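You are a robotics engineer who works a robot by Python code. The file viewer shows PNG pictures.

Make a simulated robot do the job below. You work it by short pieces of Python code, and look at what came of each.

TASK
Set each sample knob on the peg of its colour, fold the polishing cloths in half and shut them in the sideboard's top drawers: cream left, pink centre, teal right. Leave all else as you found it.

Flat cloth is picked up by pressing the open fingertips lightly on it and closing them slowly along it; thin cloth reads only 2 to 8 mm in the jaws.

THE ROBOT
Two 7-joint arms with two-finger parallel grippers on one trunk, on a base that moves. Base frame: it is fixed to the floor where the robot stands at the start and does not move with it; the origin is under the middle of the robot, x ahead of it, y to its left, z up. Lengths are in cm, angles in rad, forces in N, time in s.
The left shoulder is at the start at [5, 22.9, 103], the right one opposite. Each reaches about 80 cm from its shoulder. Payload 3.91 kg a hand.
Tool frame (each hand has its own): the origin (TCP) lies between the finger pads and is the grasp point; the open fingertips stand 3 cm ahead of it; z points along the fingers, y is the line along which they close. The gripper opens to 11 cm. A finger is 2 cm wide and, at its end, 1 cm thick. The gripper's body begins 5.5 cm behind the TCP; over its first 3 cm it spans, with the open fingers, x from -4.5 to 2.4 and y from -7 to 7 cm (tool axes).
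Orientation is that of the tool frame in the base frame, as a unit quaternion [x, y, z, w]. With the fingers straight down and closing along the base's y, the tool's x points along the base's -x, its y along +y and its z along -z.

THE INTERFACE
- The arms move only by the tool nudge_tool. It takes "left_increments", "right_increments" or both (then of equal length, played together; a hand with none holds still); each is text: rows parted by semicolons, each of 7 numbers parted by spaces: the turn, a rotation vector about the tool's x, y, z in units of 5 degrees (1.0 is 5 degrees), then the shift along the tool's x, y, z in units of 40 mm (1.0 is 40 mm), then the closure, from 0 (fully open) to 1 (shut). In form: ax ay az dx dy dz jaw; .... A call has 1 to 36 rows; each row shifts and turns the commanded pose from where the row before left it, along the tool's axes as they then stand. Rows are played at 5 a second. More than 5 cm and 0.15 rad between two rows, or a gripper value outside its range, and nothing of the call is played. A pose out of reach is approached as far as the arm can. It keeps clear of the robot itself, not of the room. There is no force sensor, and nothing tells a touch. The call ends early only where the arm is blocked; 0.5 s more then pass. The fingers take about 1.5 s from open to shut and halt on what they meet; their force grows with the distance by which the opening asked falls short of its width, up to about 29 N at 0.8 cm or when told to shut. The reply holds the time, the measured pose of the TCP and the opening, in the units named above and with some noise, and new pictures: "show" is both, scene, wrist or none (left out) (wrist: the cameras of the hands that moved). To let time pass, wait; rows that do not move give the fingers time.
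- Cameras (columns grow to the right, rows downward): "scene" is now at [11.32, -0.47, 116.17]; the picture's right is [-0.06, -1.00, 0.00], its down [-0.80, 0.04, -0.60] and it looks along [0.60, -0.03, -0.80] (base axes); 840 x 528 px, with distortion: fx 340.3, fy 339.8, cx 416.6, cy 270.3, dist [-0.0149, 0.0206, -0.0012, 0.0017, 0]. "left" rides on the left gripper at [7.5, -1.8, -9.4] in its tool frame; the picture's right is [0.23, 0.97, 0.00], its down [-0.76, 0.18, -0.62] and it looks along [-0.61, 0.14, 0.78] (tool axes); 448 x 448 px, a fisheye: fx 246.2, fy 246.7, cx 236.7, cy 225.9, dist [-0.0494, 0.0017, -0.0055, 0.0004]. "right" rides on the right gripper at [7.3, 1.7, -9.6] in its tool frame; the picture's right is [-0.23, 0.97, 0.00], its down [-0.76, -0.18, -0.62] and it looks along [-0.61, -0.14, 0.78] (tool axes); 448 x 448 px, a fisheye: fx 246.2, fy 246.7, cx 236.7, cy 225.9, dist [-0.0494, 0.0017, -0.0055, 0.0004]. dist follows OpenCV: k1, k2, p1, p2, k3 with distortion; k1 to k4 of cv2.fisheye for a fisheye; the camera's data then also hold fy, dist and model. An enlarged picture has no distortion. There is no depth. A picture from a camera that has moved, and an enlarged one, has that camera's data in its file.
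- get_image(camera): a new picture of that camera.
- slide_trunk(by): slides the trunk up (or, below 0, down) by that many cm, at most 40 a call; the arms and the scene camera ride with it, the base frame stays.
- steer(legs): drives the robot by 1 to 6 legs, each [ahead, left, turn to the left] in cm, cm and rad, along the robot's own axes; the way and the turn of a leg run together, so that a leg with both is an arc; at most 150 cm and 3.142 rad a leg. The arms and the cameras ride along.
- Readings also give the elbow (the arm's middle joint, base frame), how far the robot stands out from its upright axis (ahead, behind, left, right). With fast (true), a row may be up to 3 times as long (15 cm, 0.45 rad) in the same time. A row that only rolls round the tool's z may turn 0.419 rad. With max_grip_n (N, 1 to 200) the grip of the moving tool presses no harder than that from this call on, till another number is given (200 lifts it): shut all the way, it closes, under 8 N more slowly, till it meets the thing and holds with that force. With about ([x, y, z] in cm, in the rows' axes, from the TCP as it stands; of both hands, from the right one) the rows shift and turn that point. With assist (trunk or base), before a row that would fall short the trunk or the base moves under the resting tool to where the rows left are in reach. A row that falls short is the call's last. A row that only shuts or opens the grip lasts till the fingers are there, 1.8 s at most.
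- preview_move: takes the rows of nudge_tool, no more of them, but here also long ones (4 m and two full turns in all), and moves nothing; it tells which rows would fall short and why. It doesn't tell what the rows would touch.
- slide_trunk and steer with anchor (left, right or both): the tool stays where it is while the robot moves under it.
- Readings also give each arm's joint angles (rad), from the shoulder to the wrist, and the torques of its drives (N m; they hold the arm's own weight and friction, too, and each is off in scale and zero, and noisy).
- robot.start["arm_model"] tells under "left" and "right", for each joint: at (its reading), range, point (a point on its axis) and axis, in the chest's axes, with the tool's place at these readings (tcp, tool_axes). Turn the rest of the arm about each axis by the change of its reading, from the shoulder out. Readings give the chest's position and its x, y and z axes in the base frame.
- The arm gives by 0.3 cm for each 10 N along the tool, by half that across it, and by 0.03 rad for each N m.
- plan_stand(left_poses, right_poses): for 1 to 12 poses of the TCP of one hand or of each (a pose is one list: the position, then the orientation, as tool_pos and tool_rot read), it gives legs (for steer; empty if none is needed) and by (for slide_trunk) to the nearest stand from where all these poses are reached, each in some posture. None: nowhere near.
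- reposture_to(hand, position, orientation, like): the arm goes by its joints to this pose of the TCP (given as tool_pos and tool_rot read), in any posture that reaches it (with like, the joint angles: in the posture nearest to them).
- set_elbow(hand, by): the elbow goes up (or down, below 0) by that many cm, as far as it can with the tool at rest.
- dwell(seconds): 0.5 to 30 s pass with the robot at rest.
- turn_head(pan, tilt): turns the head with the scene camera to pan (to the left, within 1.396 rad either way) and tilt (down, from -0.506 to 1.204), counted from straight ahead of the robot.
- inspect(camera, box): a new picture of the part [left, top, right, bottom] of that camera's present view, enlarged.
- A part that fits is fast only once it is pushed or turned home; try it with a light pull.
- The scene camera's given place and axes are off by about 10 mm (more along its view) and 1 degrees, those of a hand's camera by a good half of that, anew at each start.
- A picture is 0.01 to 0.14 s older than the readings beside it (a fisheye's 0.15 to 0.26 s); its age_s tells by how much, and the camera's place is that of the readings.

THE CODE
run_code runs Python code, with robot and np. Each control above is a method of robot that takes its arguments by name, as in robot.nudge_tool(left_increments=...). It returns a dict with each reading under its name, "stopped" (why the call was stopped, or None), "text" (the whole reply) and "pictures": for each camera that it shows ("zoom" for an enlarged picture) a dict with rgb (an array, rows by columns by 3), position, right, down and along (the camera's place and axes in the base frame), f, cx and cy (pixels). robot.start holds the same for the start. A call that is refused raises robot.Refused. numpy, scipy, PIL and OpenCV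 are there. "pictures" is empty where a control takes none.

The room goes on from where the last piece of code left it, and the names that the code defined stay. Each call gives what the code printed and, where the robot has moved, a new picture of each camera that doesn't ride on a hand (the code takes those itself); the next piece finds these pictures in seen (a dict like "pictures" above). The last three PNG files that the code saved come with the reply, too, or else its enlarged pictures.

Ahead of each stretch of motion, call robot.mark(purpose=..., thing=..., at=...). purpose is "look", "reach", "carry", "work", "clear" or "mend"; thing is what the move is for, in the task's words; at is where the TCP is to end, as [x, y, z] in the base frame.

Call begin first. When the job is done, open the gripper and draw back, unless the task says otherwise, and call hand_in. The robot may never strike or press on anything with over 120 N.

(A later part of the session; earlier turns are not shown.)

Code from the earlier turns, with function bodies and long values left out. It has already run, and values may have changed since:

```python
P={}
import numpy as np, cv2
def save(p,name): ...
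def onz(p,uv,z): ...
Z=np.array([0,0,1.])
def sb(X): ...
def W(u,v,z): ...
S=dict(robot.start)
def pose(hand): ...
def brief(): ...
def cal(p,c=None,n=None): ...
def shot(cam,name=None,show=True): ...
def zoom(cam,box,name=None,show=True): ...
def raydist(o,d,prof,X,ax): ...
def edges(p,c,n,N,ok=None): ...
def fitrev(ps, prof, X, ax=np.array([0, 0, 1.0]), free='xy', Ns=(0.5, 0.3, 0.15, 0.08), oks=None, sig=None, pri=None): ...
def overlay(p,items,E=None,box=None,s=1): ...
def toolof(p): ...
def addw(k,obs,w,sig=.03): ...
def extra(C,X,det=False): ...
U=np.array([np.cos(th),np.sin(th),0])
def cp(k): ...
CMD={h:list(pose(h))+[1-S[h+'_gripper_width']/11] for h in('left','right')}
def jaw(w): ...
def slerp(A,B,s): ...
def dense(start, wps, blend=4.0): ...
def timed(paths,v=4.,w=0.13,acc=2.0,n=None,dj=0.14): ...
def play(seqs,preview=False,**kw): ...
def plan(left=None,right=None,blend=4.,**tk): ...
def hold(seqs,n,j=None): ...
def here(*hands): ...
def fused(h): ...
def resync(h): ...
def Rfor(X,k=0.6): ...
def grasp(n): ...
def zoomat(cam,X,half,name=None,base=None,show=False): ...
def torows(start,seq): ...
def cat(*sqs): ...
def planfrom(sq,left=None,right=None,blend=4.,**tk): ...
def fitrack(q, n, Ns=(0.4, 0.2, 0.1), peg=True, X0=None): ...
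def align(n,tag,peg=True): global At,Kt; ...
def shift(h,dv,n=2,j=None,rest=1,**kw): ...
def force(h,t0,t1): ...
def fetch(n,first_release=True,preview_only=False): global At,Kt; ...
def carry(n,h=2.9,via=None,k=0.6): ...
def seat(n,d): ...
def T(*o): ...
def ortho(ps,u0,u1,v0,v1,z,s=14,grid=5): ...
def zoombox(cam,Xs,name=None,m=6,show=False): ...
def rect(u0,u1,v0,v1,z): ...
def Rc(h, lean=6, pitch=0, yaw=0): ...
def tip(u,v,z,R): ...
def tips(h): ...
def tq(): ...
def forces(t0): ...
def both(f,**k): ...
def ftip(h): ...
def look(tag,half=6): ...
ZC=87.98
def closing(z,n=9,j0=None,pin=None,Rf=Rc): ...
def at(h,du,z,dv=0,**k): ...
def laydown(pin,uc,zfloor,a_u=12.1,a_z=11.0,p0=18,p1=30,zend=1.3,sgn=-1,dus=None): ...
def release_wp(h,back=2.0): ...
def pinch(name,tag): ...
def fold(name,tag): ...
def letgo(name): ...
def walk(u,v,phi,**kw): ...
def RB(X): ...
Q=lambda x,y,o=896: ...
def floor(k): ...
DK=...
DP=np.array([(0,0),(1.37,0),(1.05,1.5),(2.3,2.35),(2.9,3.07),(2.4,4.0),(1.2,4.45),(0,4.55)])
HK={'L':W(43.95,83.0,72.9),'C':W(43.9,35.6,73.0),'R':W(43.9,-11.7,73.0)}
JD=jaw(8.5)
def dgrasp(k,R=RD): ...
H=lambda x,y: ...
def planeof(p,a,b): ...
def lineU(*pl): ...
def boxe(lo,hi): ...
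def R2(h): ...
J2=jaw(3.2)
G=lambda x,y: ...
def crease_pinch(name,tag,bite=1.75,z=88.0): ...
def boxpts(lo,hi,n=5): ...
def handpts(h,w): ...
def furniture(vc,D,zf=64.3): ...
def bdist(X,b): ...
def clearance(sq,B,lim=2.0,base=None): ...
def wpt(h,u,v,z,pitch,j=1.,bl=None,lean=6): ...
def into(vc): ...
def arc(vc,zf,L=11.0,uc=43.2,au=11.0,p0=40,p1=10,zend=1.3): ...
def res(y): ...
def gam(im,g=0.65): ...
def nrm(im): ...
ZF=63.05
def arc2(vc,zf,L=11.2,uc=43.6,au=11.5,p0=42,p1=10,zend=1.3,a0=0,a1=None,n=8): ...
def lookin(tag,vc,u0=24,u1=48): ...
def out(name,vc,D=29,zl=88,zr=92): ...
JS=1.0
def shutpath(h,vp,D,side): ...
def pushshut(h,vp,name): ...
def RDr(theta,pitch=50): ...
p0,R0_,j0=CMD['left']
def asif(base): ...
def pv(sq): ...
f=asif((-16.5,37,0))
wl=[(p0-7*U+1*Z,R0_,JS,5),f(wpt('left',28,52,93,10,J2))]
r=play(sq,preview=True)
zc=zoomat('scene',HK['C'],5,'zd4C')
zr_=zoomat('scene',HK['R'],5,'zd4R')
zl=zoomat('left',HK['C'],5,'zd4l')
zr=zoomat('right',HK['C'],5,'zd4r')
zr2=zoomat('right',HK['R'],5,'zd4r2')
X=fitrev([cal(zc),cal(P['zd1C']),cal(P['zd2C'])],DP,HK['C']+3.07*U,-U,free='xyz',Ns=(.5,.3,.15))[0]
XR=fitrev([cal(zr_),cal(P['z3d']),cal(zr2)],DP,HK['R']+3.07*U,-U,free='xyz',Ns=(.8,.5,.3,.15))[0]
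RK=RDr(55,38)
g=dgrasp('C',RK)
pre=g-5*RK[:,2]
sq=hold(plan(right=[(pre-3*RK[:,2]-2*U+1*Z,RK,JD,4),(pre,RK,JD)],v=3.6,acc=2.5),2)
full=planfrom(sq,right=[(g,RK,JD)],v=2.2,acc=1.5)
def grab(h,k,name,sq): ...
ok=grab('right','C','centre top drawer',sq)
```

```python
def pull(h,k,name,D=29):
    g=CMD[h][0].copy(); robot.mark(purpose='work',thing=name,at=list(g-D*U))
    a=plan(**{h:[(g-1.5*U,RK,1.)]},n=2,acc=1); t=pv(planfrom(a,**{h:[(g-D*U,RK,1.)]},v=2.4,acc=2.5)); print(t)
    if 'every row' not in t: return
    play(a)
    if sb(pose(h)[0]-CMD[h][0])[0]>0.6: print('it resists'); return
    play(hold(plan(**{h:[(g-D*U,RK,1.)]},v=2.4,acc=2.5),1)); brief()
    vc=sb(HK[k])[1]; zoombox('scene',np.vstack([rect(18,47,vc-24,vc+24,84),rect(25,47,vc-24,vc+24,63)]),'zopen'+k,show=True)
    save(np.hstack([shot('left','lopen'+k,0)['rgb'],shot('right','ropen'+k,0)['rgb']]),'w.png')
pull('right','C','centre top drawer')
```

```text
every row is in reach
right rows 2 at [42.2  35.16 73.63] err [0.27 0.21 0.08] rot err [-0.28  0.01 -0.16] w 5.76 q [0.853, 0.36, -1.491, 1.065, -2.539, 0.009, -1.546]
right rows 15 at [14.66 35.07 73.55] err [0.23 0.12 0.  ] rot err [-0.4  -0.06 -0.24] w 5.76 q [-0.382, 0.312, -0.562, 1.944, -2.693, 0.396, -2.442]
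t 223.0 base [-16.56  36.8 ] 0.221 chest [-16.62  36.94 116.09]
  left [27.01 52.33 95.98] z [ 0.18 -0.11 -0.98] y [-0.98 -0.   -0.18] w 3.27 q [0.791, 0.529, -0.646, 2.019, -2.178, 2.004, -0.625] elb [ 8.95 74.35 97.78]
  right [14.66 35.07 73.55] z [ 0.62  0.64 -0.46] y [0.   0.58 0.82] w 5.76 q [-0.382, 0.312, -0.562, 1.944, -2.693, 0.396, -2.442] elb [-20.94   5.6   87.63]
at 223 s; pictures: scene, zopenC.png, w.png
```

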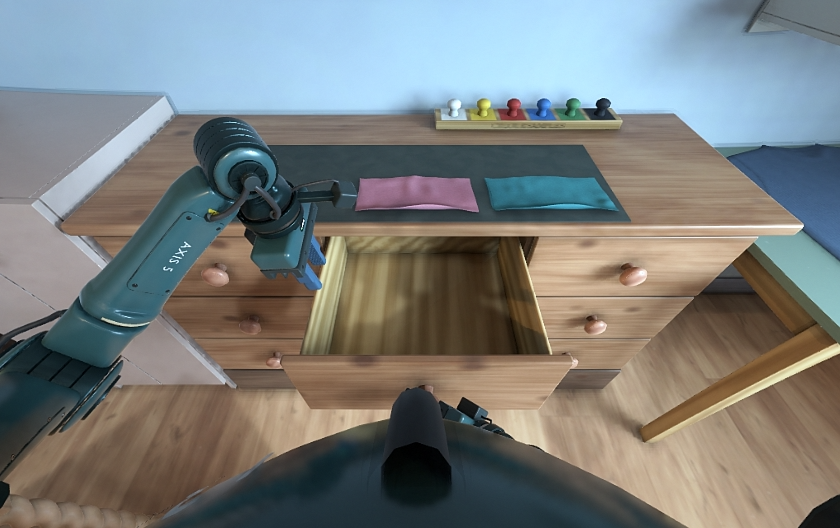

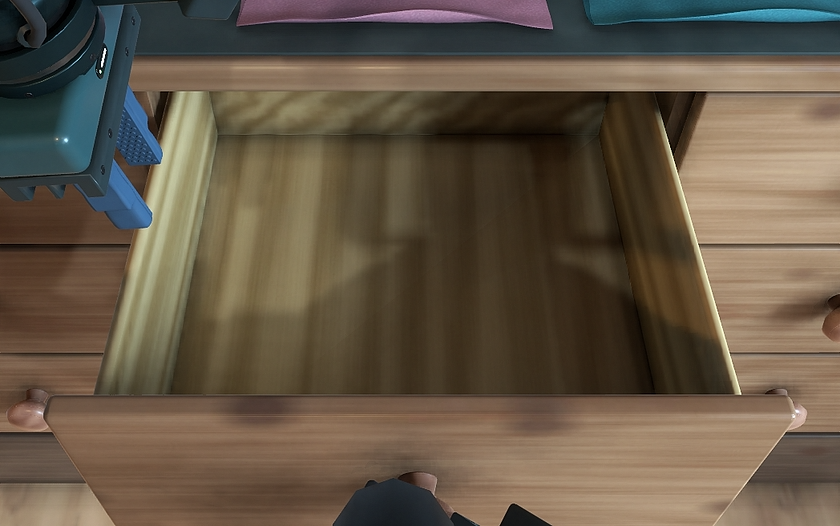

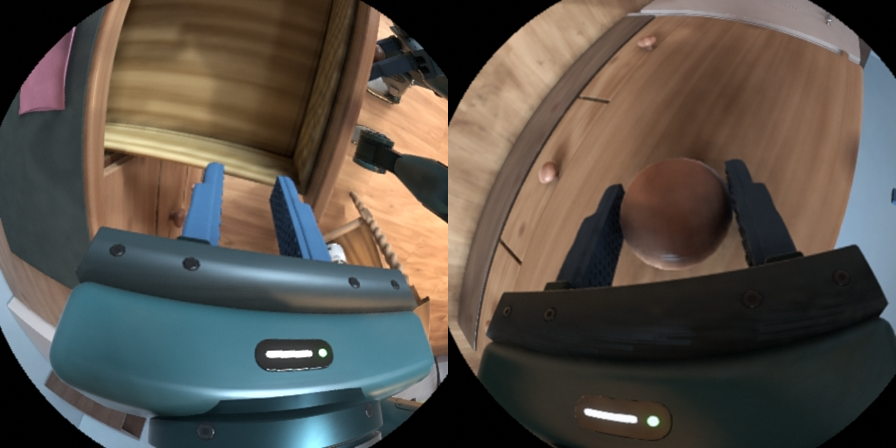

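```python
PT2=13; DV=35.6
PIN={'left':(48.6,47.0),'right':(48.6,26.9)}
def tocrease(hk,via,nother=12):
    p0=CMD[hk][0]; back=p0-4.5*RK[:,2]; o='left' if hk=='right' else 'right'
    end=lambda h:wpt(h,PIN[h][0]+.3,PIN[h][1],ZC+2.2,PT2,J2)
    A=planfrom({hk:[(p0,RK,JD)]*2},**{hk:[(back,RK,JD,2.5)]+via+[wpt(hk,41,PIN[hk][1],94,PT2,J2,6),end(hk)]},v=3.8,acc=2.5)[hk]
    B=plan(**{o:[wpt(o,43,PIN[o][1],93.5,PT2,J2,5),end(o)]},n=nother,acc=3)[o]
    return hold({hk:A,o:[tuple(CMD[o])]*(len(A)-len(B))+B},2)
via=[(W(13,25,88),slerp(RK,R2('right'),.45),jaw(7),7)]
sq=tocrease('right',via); clearance(sq,furniture(DV,29,ZF),2.5); print(len(sq['left']),pv(sq))
```

```text
right ik err 3.66 {('fing', 'top'): (2.1, 19), ('fing', 'panel'): (1.2, 0), ('fing', 'knob'): (0.0, 0)}
left ik err 0.0 {('fing', 'top'): (2.1, 19)}
22 right hand would fall short: row 8, 9, 10, 11, 12, 13, 14, 15, 16, 17, 18, 19, 20 (row 8: the arm would meet the robot's body; short by 2.3 cm and 0.105 rad; another posture of the arm reaches the last pose; with assist the robot looks for a place from which the rows are in reach)
at 223 s; pictures: scene
```

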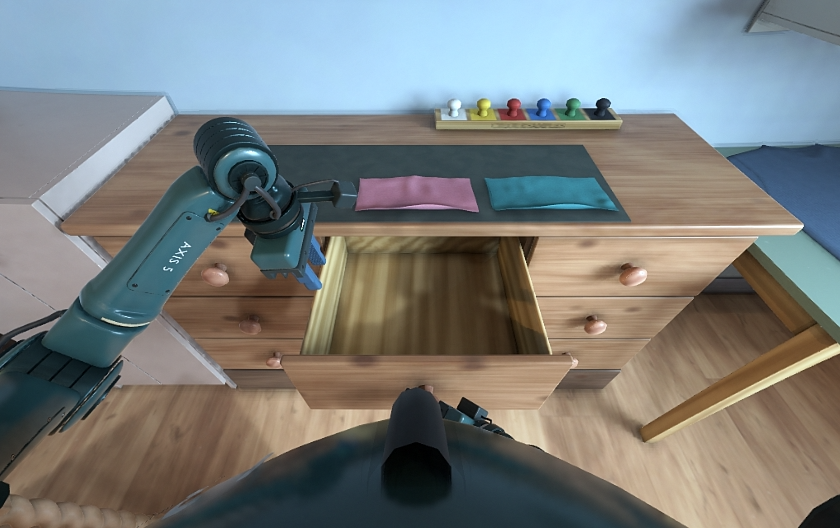

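```python
cands={}
for nm,via in {
 'a':[(W(13,28,88),RDr(55,30),jaw(7),6),(W(27,25,93),slerp(RK,R2('right'),.5),jaw(5),7)],
 'b':[(W(13,24,88),RDr(50,25),jaw(7),6),(W(28,22,93),slerp(RK,R2('right'),.6),jaw(5),7)],
 'c':[(W(13,20,88),RDr(45,20),jaw(7),7),(W(28,20,94),slerp(RK,R2('right'),.7),jaw(5),7)],
 'd':[(W(13,28,89),RDr(65,22),jaw(7),6),(W(30,26,94),slerp(RK,R2('right'),.5),jaw(5),7)]}.items():
    s=tocrease('right',via); cands[nm]=s; print(nm,len(s['left']),pv(s)[:170]); clearance({'right':s['right'][3:]},furniture(DV,29,ZF),1.5)
```

```text
a 24 every row is in reach
right ik err 0.0 {('fing', 'knob'): (0.1, 0)}
b 24 every row is in reach
right ik err 0.0 {('fing', 'panel'): (1.3, 5), ('fing', 'knob'): (0.0, 0)}
c 25 every row is in reach
right ik err 0.0 {('fing', 'knob'): (0.0, 0)}
d 25 every row is in reach
right ik err 0.01 {('fing', 'knob'): (0.1, 0)}
at 223 s; pictures: scene
```

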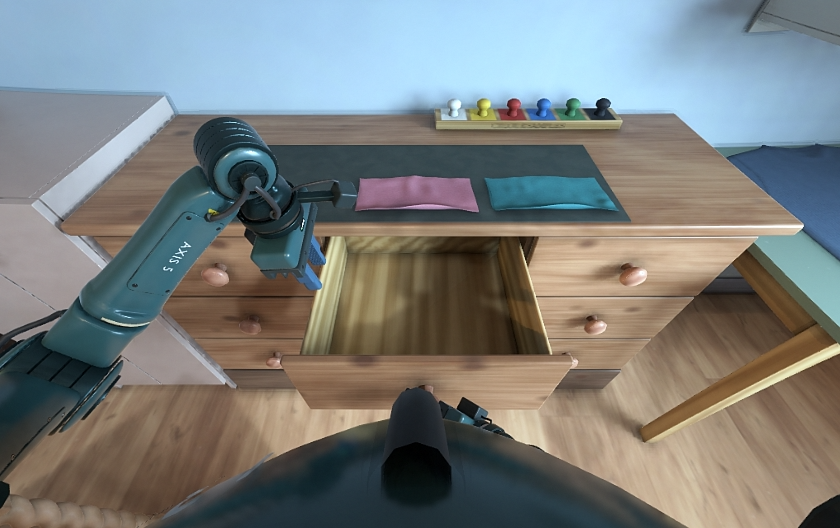

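```python
def gocrease(sq,drawer,name,tag):
    hk='right'
    robot.mark(purpose='clear',thing=drawer,at=list(sq[hk][4][0])); play({h:s[:2] for h,s in sq.items()})
    robot.mark(purpose='reach',thing=name+' polishing cloth',at=list(sq[hk][-1][0])); play({h:s[2:] for h,s in sq.items()}); brief(); look(tag,4.5)
    zoombox('scene',rect(45,63,PIN['right'][1]-4,PIN['left'][1]+4,87.5),'z'+tag,show=True)
    save(np.hstack([ortho([P['zl'+tag]],45,53,PIN['left'][1]-4,PIN['left'][1]+4,88.5,s=60,grid=1),ortho([P['zr'+tag]],45,53,PIN['right'][1]-4,PIN['right'][1]+4,88.5,s=60,grid=1)]),'a.png')
gocrease(cands['a'],'centre top drawer','pink','40')
```

```text
right rows 2 at [14.31 35.08 73.56] err [-0.12  0.14  0.01] rot err [ 0.12 -0.06 -0.03] w 8.44 q [-0.387, 0.316, -0.565, 1.944, -2.686, 0.382, -2.442]
left rows 2 at [26.99 52.34 96.  ] err [-0.12 -0.    0.09] rot err [ 0.01 -0.03 -0.05] w 3.27 q [0.791, 0.529, -0.646, 2.019, -2.178, 2.004, -0.625]
right rows 22 at [48.15 26.86 93.06] err [-0.08  0.28 -0.03] rot err [-0.06 -0.08  0.13] w 3.22 q [1.162, 0.103, -0.735, 0.895, -2.424, 1.585, -1.093]
left rows 22 at [48.26 47.38 93.2 ] err [0.03 0.07 0.11] rot err [-0.04 -0.09  0.12] w 3.27 q [1.264, 0.185, -1.019, 0.887, -2.154, 1.485, -1.014]
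t 228.6 base [-16.56  36.8 ] 0.221 chest [-16.58  36.92 116.04]
  left [48.26 47.38 93.2 ] z [ 0.23 -0.1  -0.97] y [-0.97 -0.   -0.23] w 3.27 q [1.264, 0.185, -1.019, 0.887, -2.154, 1.485, -1.014] elb [ 18.21  63.9  107.73]
  right [48.15 26.86 93.06] z [ 0.22  0.1  -0.97] y [0.97 0.   0.23] w 3.22 q [1.162, 0.103, -0.735, 0.895, -2.424, 1.585, -1.093] elb [ 17.65  12.18 104.97]
at 229 s; pictures: scene, w.png, z40.png, a.png
```

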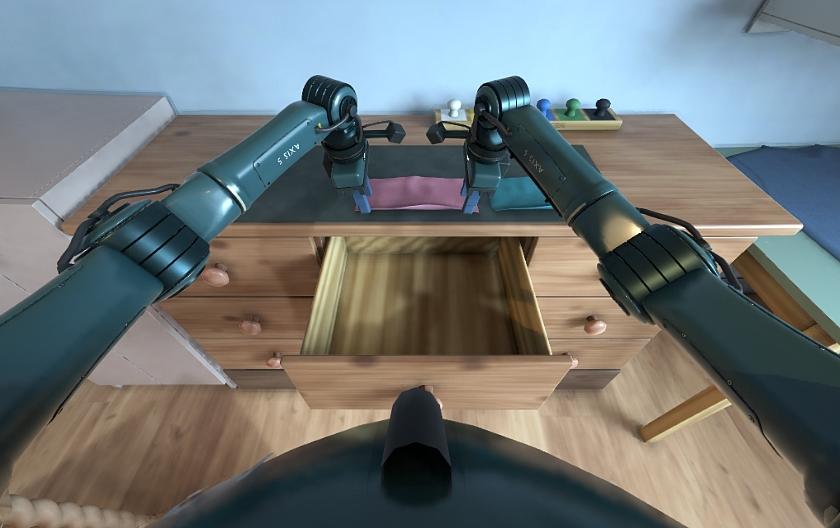

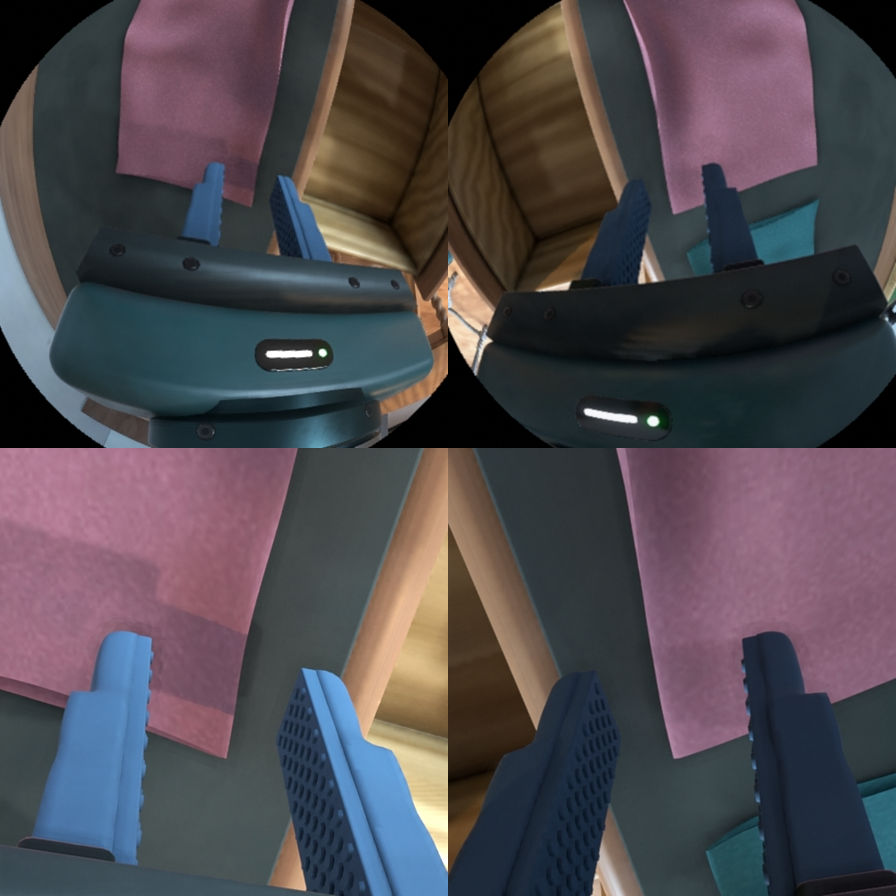

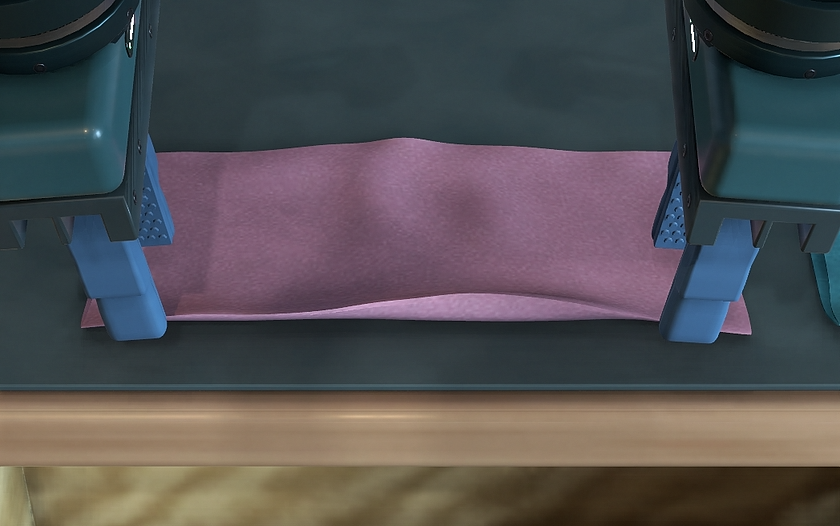

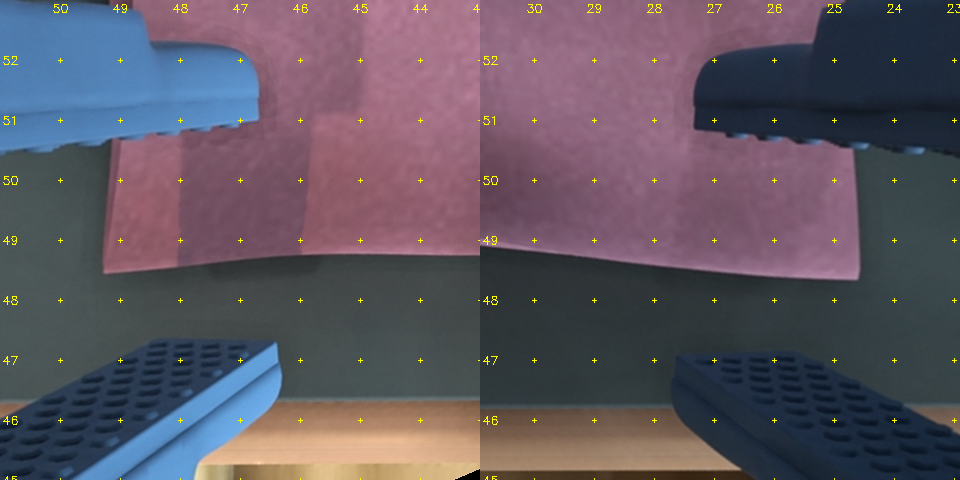

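```python
PIN={'left':(48.7,46.9),'right':(48.55,26.85)}
t=pv(both(lambda h:[wpt(h,PIN[h][0]+1.7,PIN[h][1],88.1,PT2,1.)],v=2)); print(t)
if 'every row' in t: crease_pinch('pink','41',z=88.08)
```

```text
every row is in reach
left rows 14 at [49.56 47.22 91.19] err [-0.07  0.    0.2 ] rot err [-0.04 -0.09  0.12] w 0.2 q [1.271, 0.124, -1.033, 0.731, -2.154, 1.41, -1.084]
right rows 14 at [49.2  26.61 91.29] err [-0.28  0.07  0.3 ] rot err [-0.2   0.09  0.12] w 0.22 q [1.185, 0.07, -0.752, 0.756, -2.421, 1.506, -1.145]
{'left': array([-0.49,  0.52,  1.96]), 'right': array([ 3.65,  2.03, -5.36])} [50.22 46.86 88.16] [49.93 26.88 88.37]
at 232 s; pictures: scene, w.png, z41.png
```

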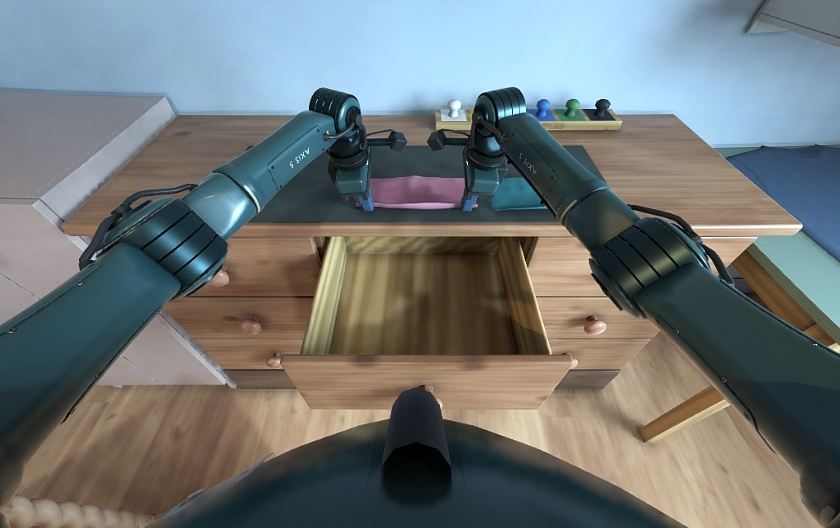

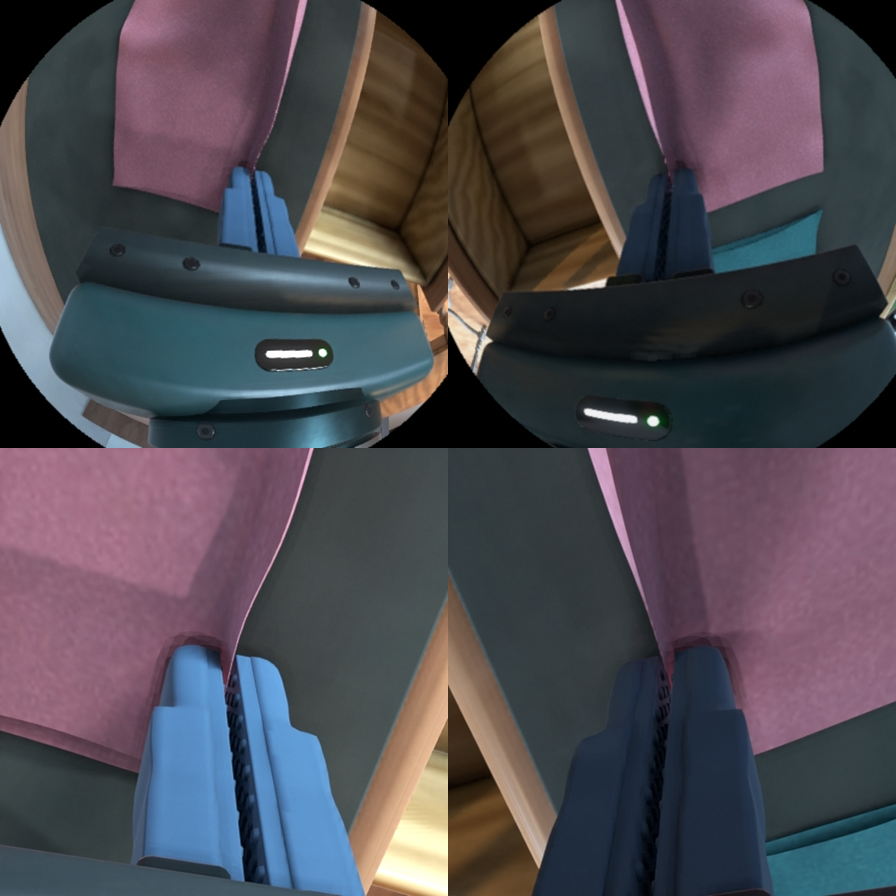

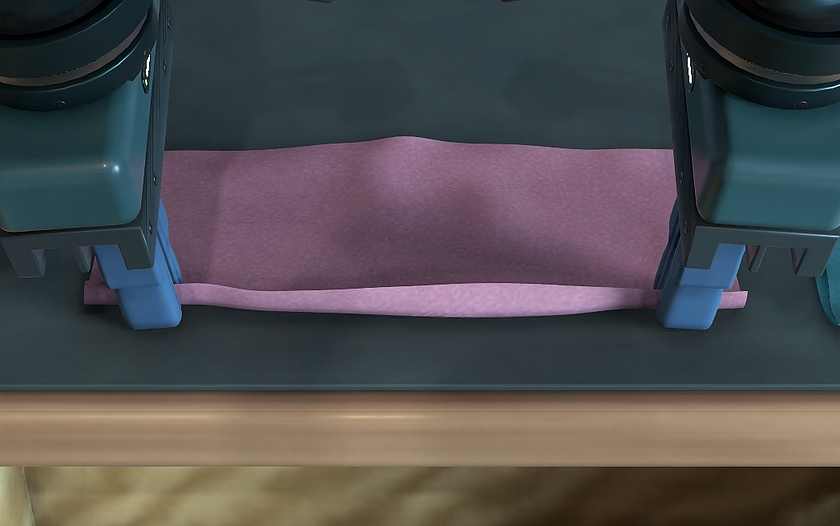

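```python
VC=36.3
def into2(vc):
    dv=vc-(PIN['left'][1]+PIN['right'][1])/2; k=min(1,abs(dv)/15)
    return lambda h:[wpt(h,48.5,PIN[h][1],95,15,bl=3),wpt(h,43,PIN[h][1]+dv*.35,99.5,20,bl=4),wpt(h,39.5,PIN[h][1]+dv,93,28,bl=4),wpt(h,40.5,PIN[h][1]+dv,84,36,bl=3),wpt(h,42.3,PIN[h][1]+dv,78.5,41,bl=2),wpt(h,43.6,PIN[h][1]+dv,75.8,42)]
def slope(vc):
    dv=vc-(PIN['left'][1]+PIN['right'][1])/2
    return lambda h:[wpt(h,43.5,PIN[h][1]+dv,ZF+11.2,42,bl=0.7),wpt(h,39.3,PIN[h][1]+dv,ZF+9.9,33,bl=2.5),wpt(h,35.5,PIN[h][1]+dv,ZF+6.6,21,bl=3),wpt(h,31.4,PIN[h][1]+dv,ZF+1.2,6)]
s1_=hold(both(into2(VC),v=2.6,w=0.1,acc=2.5),3); s2_=planfrom(s1_,**{h:slope(VC)(h) for h in PIN},v=1.3,w=0.09,acc=1.5)
print(len(s1_['left']),len(s2_['left'])); clearance(s2_,furniture(DV,29,ZF),2.5); print(pv(s2_))
```

```text
21 35
left ik err 0.0 {('body', 'top'): (1.1, 17), ('body', 'front wall'): (1.0, 34), ('fing', 'top'): (0.9, 0), ('fing', 'floor'): (1.0, 34), ('forearm', 'panel'): (2.2, 34)}
right ik err 0.0 {('body', 'top'): (1.1, 17), ('body', 'front wall'): (1.0, 34), ('fing', 'top'): (0.9, 0), ('fing', 'floor'): (1.0, 34), ('forearm', 'panel'): (2.1, 34)}
every row is in reach
at 232 s; pictures: scene
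```

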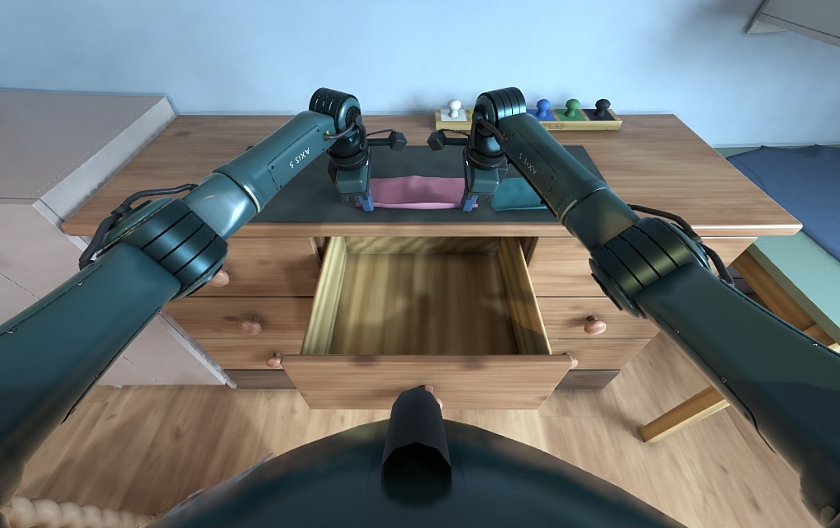

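```python
def lower(name,tag):
    robot.mark(purpose='carry',thing=name+' polishing cloth',at=list(slope(VC)('right')[-1][0]))
    play(s1_); brief(); shot('left','l'+tag,0);shot('right','r'+tag,0)
    a=zoom('left',[200,60,360,220],'zl'+tag+'b',0); b=zoom('right',[100,60,260,220],'zr'+tag+'b',0)
    save(cv2.resize(gam(np.hstack([a['rgb'],b['rgb']])),None,fx=1.3,fy=1.3),'a.png')
    z=zoombox('scene',np.vstack([rect(36,48,VC-15,VC+15,63),rect(36,48,VC-15,VC+15,78)]),'z'+tag); save(gam(z['rgb']),'b.png')
    s=hold(both(slope(VC),v=1.3,w=0.09,acc=1.5),2); clearance(s,furniture(DV,29,ZF),2.5); print(pv(s)); return s
s2_=lower('pink','42')
```

```text
left rows 21 at [41.65 46.5  77.98] err [ 0.05 -0.14 -0.04] rot err [ 0.08 -0.21 -0.07] w 0.2 q [0.808, 0.433, -1.22, 1.442, -2.845, 0.974, -0.473]
right rows 21 at [41.52 26.01 77.86] err [-0.08  0.05 -0.16] rot err [-0.29 -0.29  0.14] w 0.22 q [0.733, 0.445, -1.112, 1.466, -2.864, 0.981, -0.559]
t 236.1 base [-16.56  36.8 ] 0.221 chest [-16.68  36.91 115.75]
  left [41.65 46.5  77.98] z [ 0.67 -0.1  -0.74] y [-0.74  0.   -0.67] w 0.2 q [0.808, 0.433, -1.22, 1.442, -2.845, 0.974, -0.473] elb [ 9.75 71.23 96.43]
  right [41.52 26.01 77.86] z [ 0.67  0.1  -0.74] y [0.74 0.01 0.67] w 0.22 q [0.733, 0.445, -1.112, 1.466, -2.864, 0.981, -0.559] elb [ 8.28  2.51 95.  ]
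left ik err 0.0 {('body', 'top'): (1.2, 0), ('body', 'front wall'): (1.0, 13), ('fing', 'floor'): (1.0, 15), ('forearm', 'panel'): (2.2, 15)}
right ik err 0.0 {('body', 'top'): (1.2, 0), ('body', 'front wall'): (1.0, 13), ('fing', 'floor'): (1.0, 15), ('forearm', 'panel'): (2.0, 13)}
every row is in reach
at 237 s; pictures: scene, a.png, b.png
```

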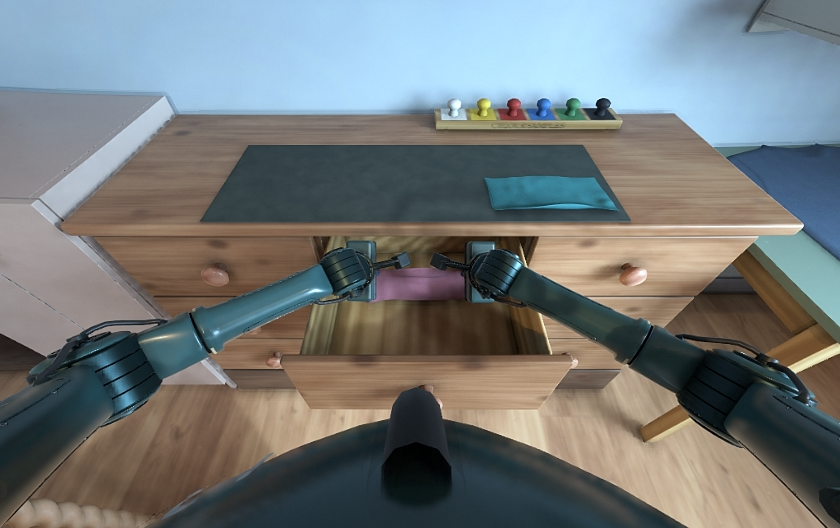

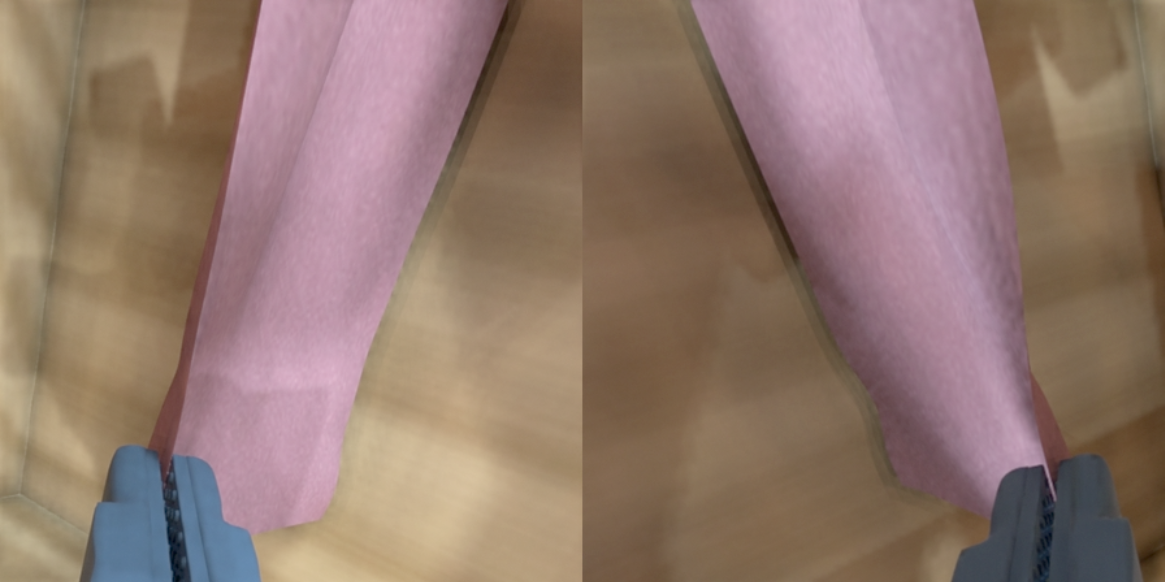

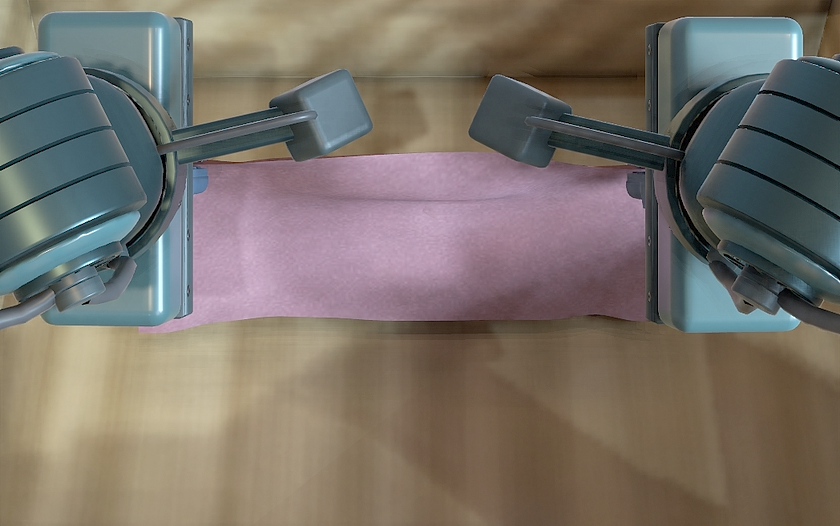

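```python
zl,zr,zs=cal(P['zl42b']),cal(P['zr42b']),cal(P['z42'])
print('left corner',T((zl,np.array([324,520])/1.3),(zs,(140,333))))
print('right corner on z',[sb(onz(zr,np.array([897-582.4,484])/1.3,z_)) for z_ in (63.2,64,65)])
def edgeU(v):
    pass
for z_ in (63.2,64,65): print(z_,'scene',sb(onz(zs,[(290,317),(420,321),(600,315)],z_))[:,:2].ravel(),'left',sb(onz(zl,np.array([(365,355),(500,15)])/1.3,z_))[:,:2].ravel(),'right',sb(onz(zr,np.array([(870-582.4,395),(700-582.4,20)])/1.3,z_))[:,:2].ravel())
print(ftip('left'),ftip('right'))
```

```text
left corner (array([43.09, 49.4 , 63.99]), [0.02, 0.02])
right corner on z [array([44.23, 24.18, 63.2 ]), array([43.96, 24.43, 64.  ]), array([43.63, 24.75, 65.  ])]
63.2 scene [44.62 42.4  44.37 36.1  44.72 27.38] left [44.32 43.38 44.36 33.92] right [44.59 27.61 44.15 38.09]
64 scene [44.03 42.33 43.79 36.12 44.13 27.5 ] left [44.04 43.29 44.08 34.14] right [44.31 27.74 43.88 37.86]
65 scene [43.3  42.25 43.06 36.13 43.4  27.64] left [43.7  43.17 43.74 34.41] right [43.96 27.91 43.55 37.58]
[43.67 46.18 75.69] [43.5  26.27 75.68]
at 237 s; pictures: none, as the robot has not moved
```

```python
def slope(vc):
    dv=vc-(PIN['left'][1]+PIN['right'][1])/2
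    return lambda h:[wpt(h,43.1,PIN[h][1]+dv,ZF+11.7,41.5,bl=0.7),wpt(h,39.0,PIN[h][1]+dv,ZF+10.1,32,bl=2.5),wpt(h,35.2,PIN[h][1]+dv,ZF+6.8,20,bl=3),wpt(h,31.1,PIN[h][1]+dv,ZF+1.2,5)]
def layit(tag):
    s=hold(both(slope(VC),v=1.3,w=0.09,acc=1.5),2); clearance(s,furniture(DV,29,ZF),1.5); t=pv(s); print(t)
    if 'every row' in t:
        play(s); print(ftip('left'),ftip('right')); lookin(tag,VC)
        z=zoombox('scene',rect(27,44,VC-15,VC+15,64),'z'+tag); save(gam(z['rgb']),'b.png')
layit('43')
```

```text
left ik err 0.0 {('body', 'top'): (1.3, 0), ('body', 'front wall'): (1.0, 15), ('fing', 'floor'): (1.0, 13)}
right ik err 0.0 {('body', 'top'): (1.3, 0), ('body', 'front wall'): (1.0, 15), ('fing', 'floor'): (1.0, 13)}
every row is in reach
left rows 16 at [30.79 46.53 67.23] err [-0.05 -0.11  0.01] rot err [-0.18  0.05  0.1 ] w 0.2 q [0.75, 0.365, -1.248, 1.248, -2.281, 1.183, -0.73]
right rows 16 at [30.89 26.06 67.15] err [ 0.05  0.1  -0.07] rot err [-0.01  0.09  0.17] w 0.22 q [0.691, 0.379, -1.147, 1.264, -2.334, 1.222, -0.785]
[31.07 46.18 64.2 ] [31.05 26.32 64.17]
at 240 s; pictures: scene, a.png, c.png, b.png
```

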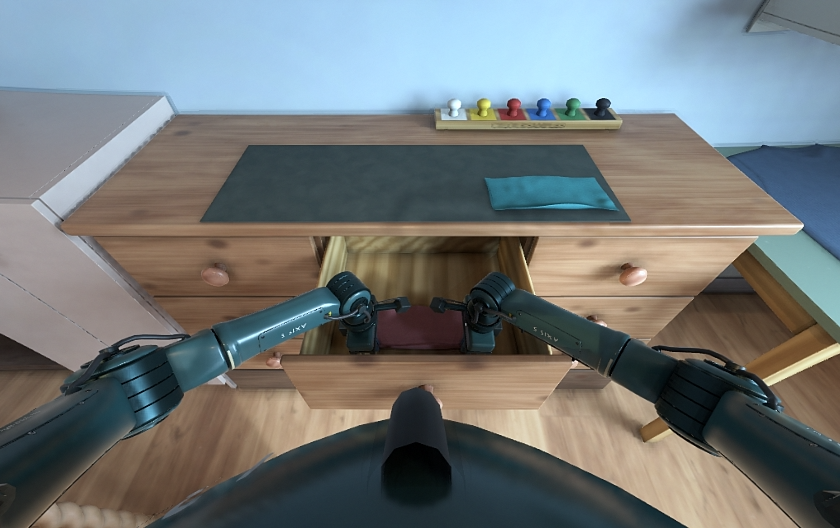

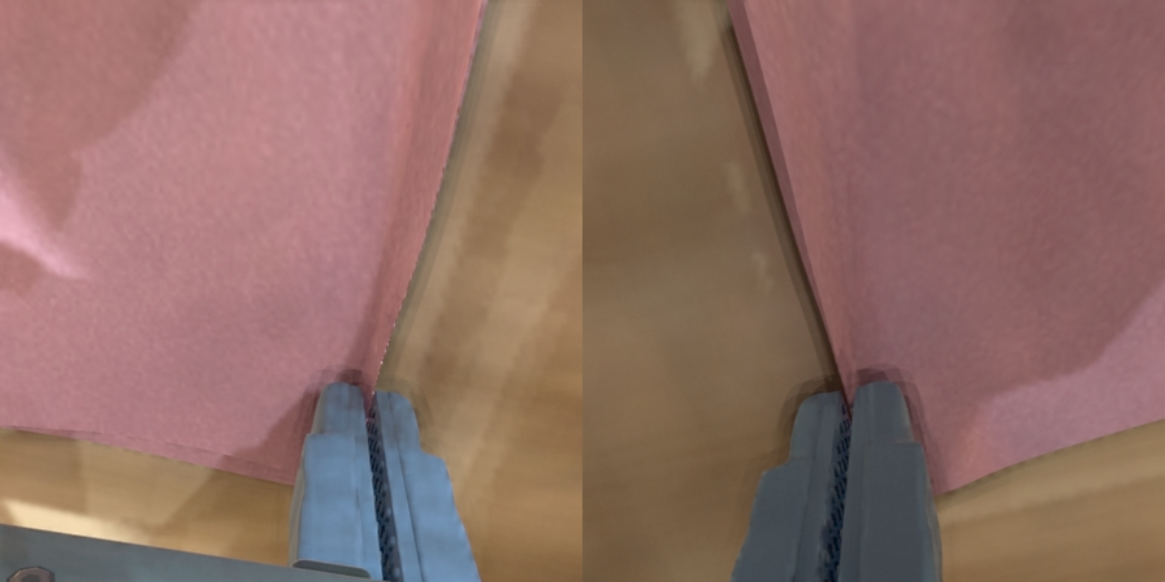

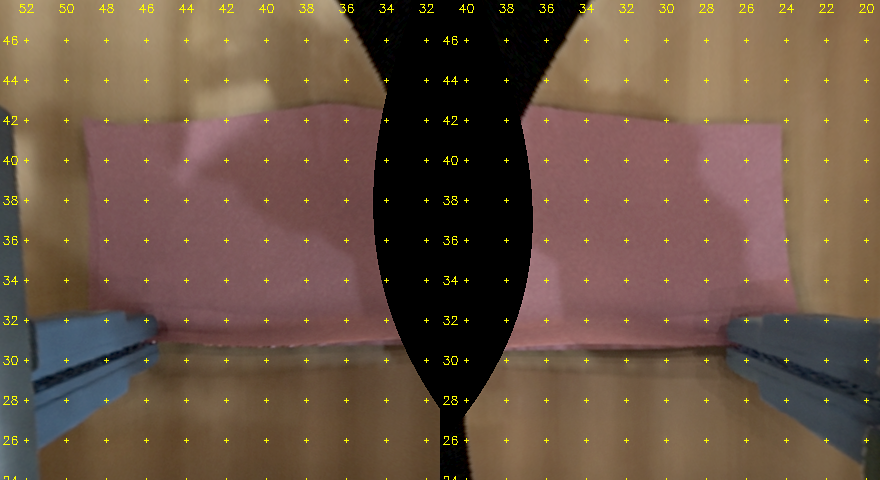

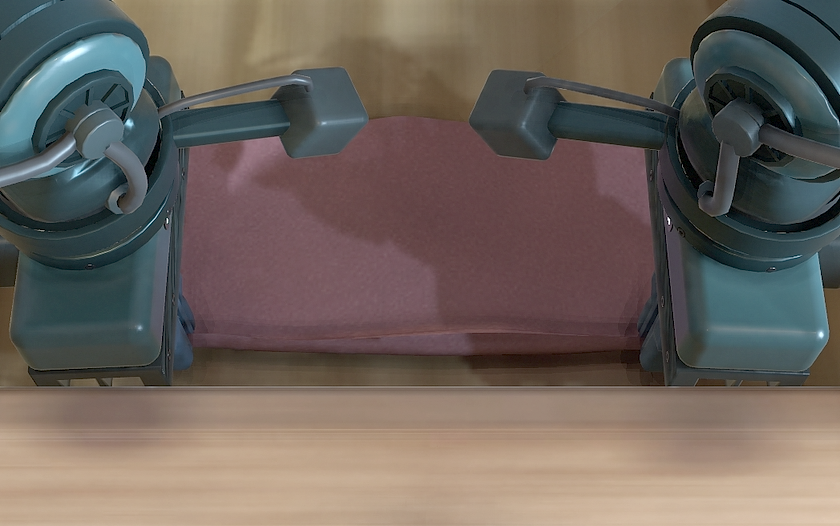

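```python
out('pink',VC,zl=92,zr=88)
```

```text
left ik err 0.0 {('body', 'front wall'): (1.0, 1), ('fing', 'floor'): (0.9, 0)}
right ik err 0.0 {('body', 'front wall'): (1.0, 1), ('fing', 'floor'): (0.9, 0)}
16 rows: every row is in reach
left rows 16 at [29.5  46.64 94.98] err [-0.08  0.    0.03] rot err [-0.18  0.1   0.11] w 2.2 q [1.084, 0.515, -1.037, 1.838, -2.007, 1.773, -0.457]
right rows 16 at [29.58 26.06 91.07] err [-0.01  0.1   0.12] rot err [ 0.06 -0.09  0.02] w 2.21 q [0.948, 0.531, -0.984, 1.834, -2.119, 1.745, -0.532]
at 244 s; pictures: scene, b.png, c.png
```

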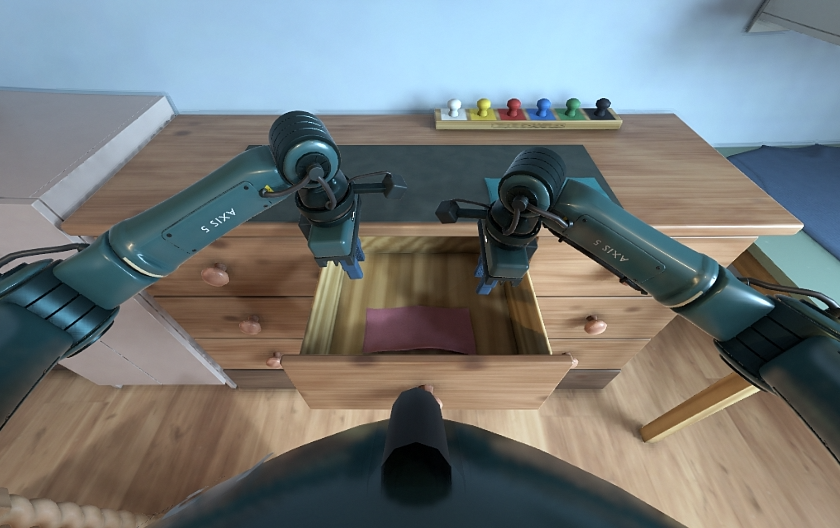

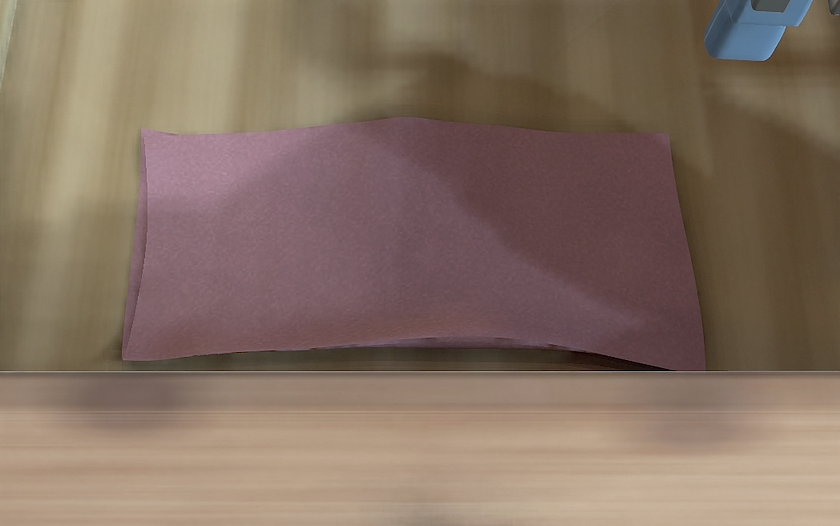

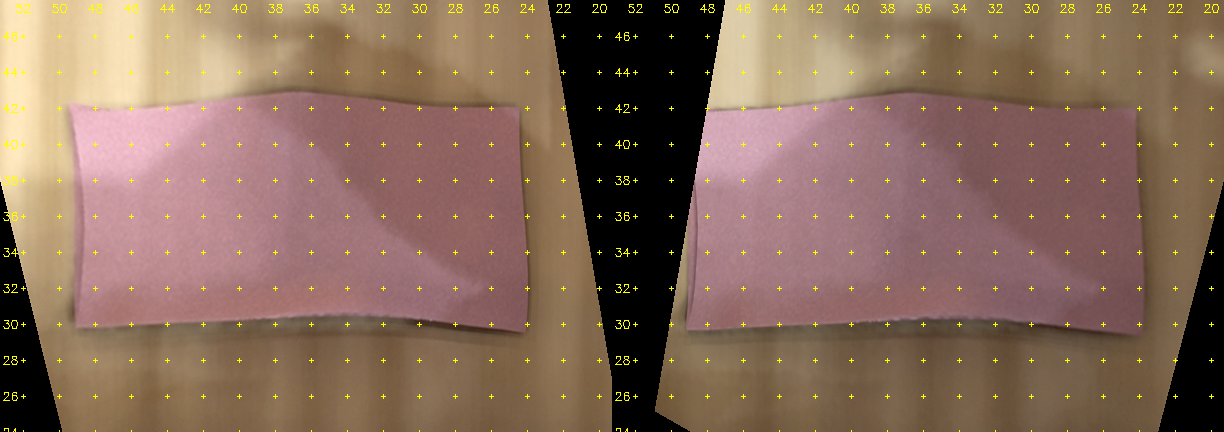

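```python
def nose(R): return max((R@np.array([x,y,0]))@U for x in(-1,1) for y in(-1.02,1.02))
def shutplan(h,vp,pitch,lean,D=29,z=72):
    f=47.3-D; R=Rc(h,pitch=pitch,lean=lean); n_=nose(R)
    a=plan(**{h:[wpt(h,f-3.8,vp,88,14,jaw(1.2),5,lean=(6+lean)/2+4),wpt(h,f-4.3,vp,78,pitch-8,JS,4,lean=lean),wpt(h,f-1.4-n_,vp,z,pitch,JS,lean=lean)]},v=3.4,acc=2.5)
    b=planfrom(a,**{h:[wpt(h,46.4-n_,vp,z,pitch,JS,lean=lean)]},v=2.2,acc=3)
    b=hold(planfrom(b,**{h:[wpt(h,47.2-n_,vp,z,pitch,JS,lean=lean)]},n=3,acc=1),1)
    return a,b
for vp,pitch,lean in ((26,55,6),(26,48,25),(22,50,15),(22,48,28),(28,46,32)):
    a,b=shutplan('right',vp,pitch,lean); print(vp,pitch,lean,len(a['right']),len(b['right']),pv(b)[:160])
    clearance(a,furniture(DV,29,ZF),1.3); clearance({'right':b['right']},{k:v for k,v in furniture(DV,0,ZF).items() if k in('top','knob','rail')},2.5)
```

```text
26 55 6 13 34 right hand would fall short: row 7, 9, 10, 11, 12 (row 7: joint 4 at its end (1 is at the shoulder); short by 0.9 cm and 0.035 rad; another posture of the arm r
right ik err 7.05 {}
right ik err 7.05 {}
26 48 25 12 33 right hand would fall short: row 7 (row 7: joint 4 at its end (1 is at the shoulder); short by 1.0 cm and 0.052 rad; another posture of the arm reaches the last
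right ik err 3.37 {}
right ik err 3.37 {('body', 'top'): (1.6, 32), ('body', 'rail'): (1.3, 31)}
22 50 15 13 34 right hand would fall short: row 7, 8, 9, 10, 13 (row 7: joint 4 at its end (1 is at the shoulder); short by 1.7 cm and 0.07 rad; another posture of the arm rea
right ik err 2.02 {}
right ik err 2.02 {('body', 'top'): (1.8, 32), ('body', 'rail'): (1.7, 33)}
22 48 28 13 34 right hand would fall short: row 7 (row 7: joint 4 at its end (1 is at the shoulder); short by 0.6 cm and 0.017 rad; another posture of the arm reaches the last
right ik err 1.46 {}
right ik err 1.46 {('body', 'top'): (1.6, 32), ('body', 'rail'): (1.4, 33)}
28 46 32 12 33 every row is in reach
right ik err 0.32 {('body', 'panel'): (1.1, 11)}
right ik err 0.32 {('body', 'top'): (1.3, 31), ('body', 'rail'): (1.2, 32)}
at 244 s; pictures: scene
```

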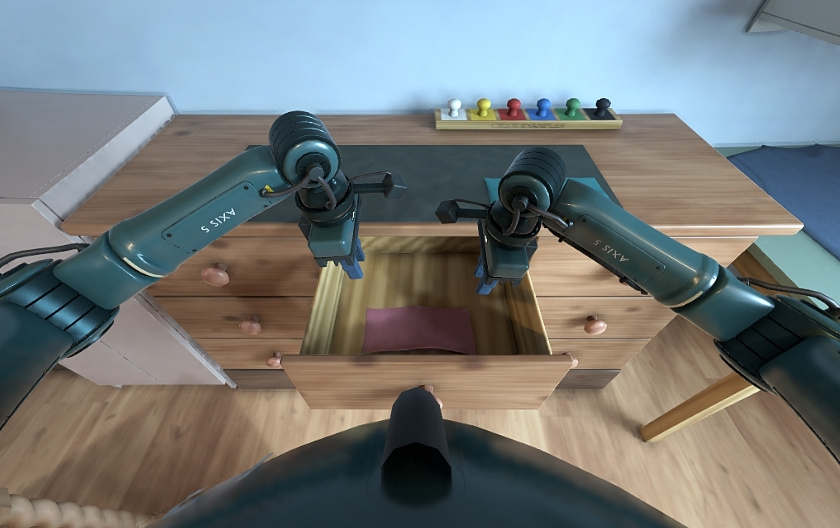

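```python
def doshut(h,a,b,name):
    n=len(a[h]); robot.mark(purpose='reach',thing=name,at=list(a[h][-1][0])); r=play(a)
    if r['stopped']: return
    robot.mark(purpose='work',thing=name,at=list(b[h][-1][0])); play({h:b[h][n:]}); print(ftip(h),nose(pose(h)[1])); brief()
a,b=shutplan('right',28,50,32); t=pv(b); print(t); clearance(a,furniture(DV,29,ZF),1.5)
if 'every row' in t:
    doshut('right',a,b,'centre top drawer')
    z=zoombox('scene',np.vstack([rect(44,47,8,63,86),rect(44,47,8,63,58)]),'z44',show=True)
    z=zoomat('scene',HK['C'],5,'zd5C'); print(sb(fitrev([cal(z)],DP,DK['C'],-U,free='xy',Ns=(.5,.2,.1))[0]),sb(fitrev([cal(P['zd4C'])],DP,DK['C'],-U,free='xy',Ns=(.5,.2,.1))[0]))
```

```text
every row is in reach
right ik err 1.09 {('fing', 'panel'): (1.4, 12)}
right rows 13 at [13.96 26.48 73.55] err [ 0.07  0.07 -0.09] rot err [0.1  0.09 0.17] w 0.0 q [-0.485, 0.483, -0.436, 2.063, -2.77, 0.428, -1.379]
right rows 21 at [44.   26.55 73.64] err [-0.19  0.14  0.  ] rot err [ 0.29 -0.03  0.32] w 0.0 q [0.492, 0.281, -0.595, 1.11, -2.089, 0.518, -1.826]
[45.95 28.13 71.96] 1.0660913617099712
t 251.6 base [-16.56  36.8 ] 0.221 chest [-16.64  36.97 115.8 ]
  left [29.5  46.63 94.99] z [ 0.14 -0.11 -0.98] y [-0.99 -0.   -0.14] w 2.2 q [1.086, 0.513, -1.037, 1.836, -2.005, 1.773, -0.457] elb [ 13.75  73.57 103.83]
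  right [44.   26.55 73.64] z [ 0.65  0.54 -0.54] y [ 0.64 -0.    0.77] w 0.0 q [0.492, 0.281, -0.595, 1.11, -2.089, 0.518, -1.826] elb [ 4.16  6.67 90.26]
[47.01 35.52 72.92] [46.98 35.51 72.92]
at 252 s; pictures: scene, z44.png
```

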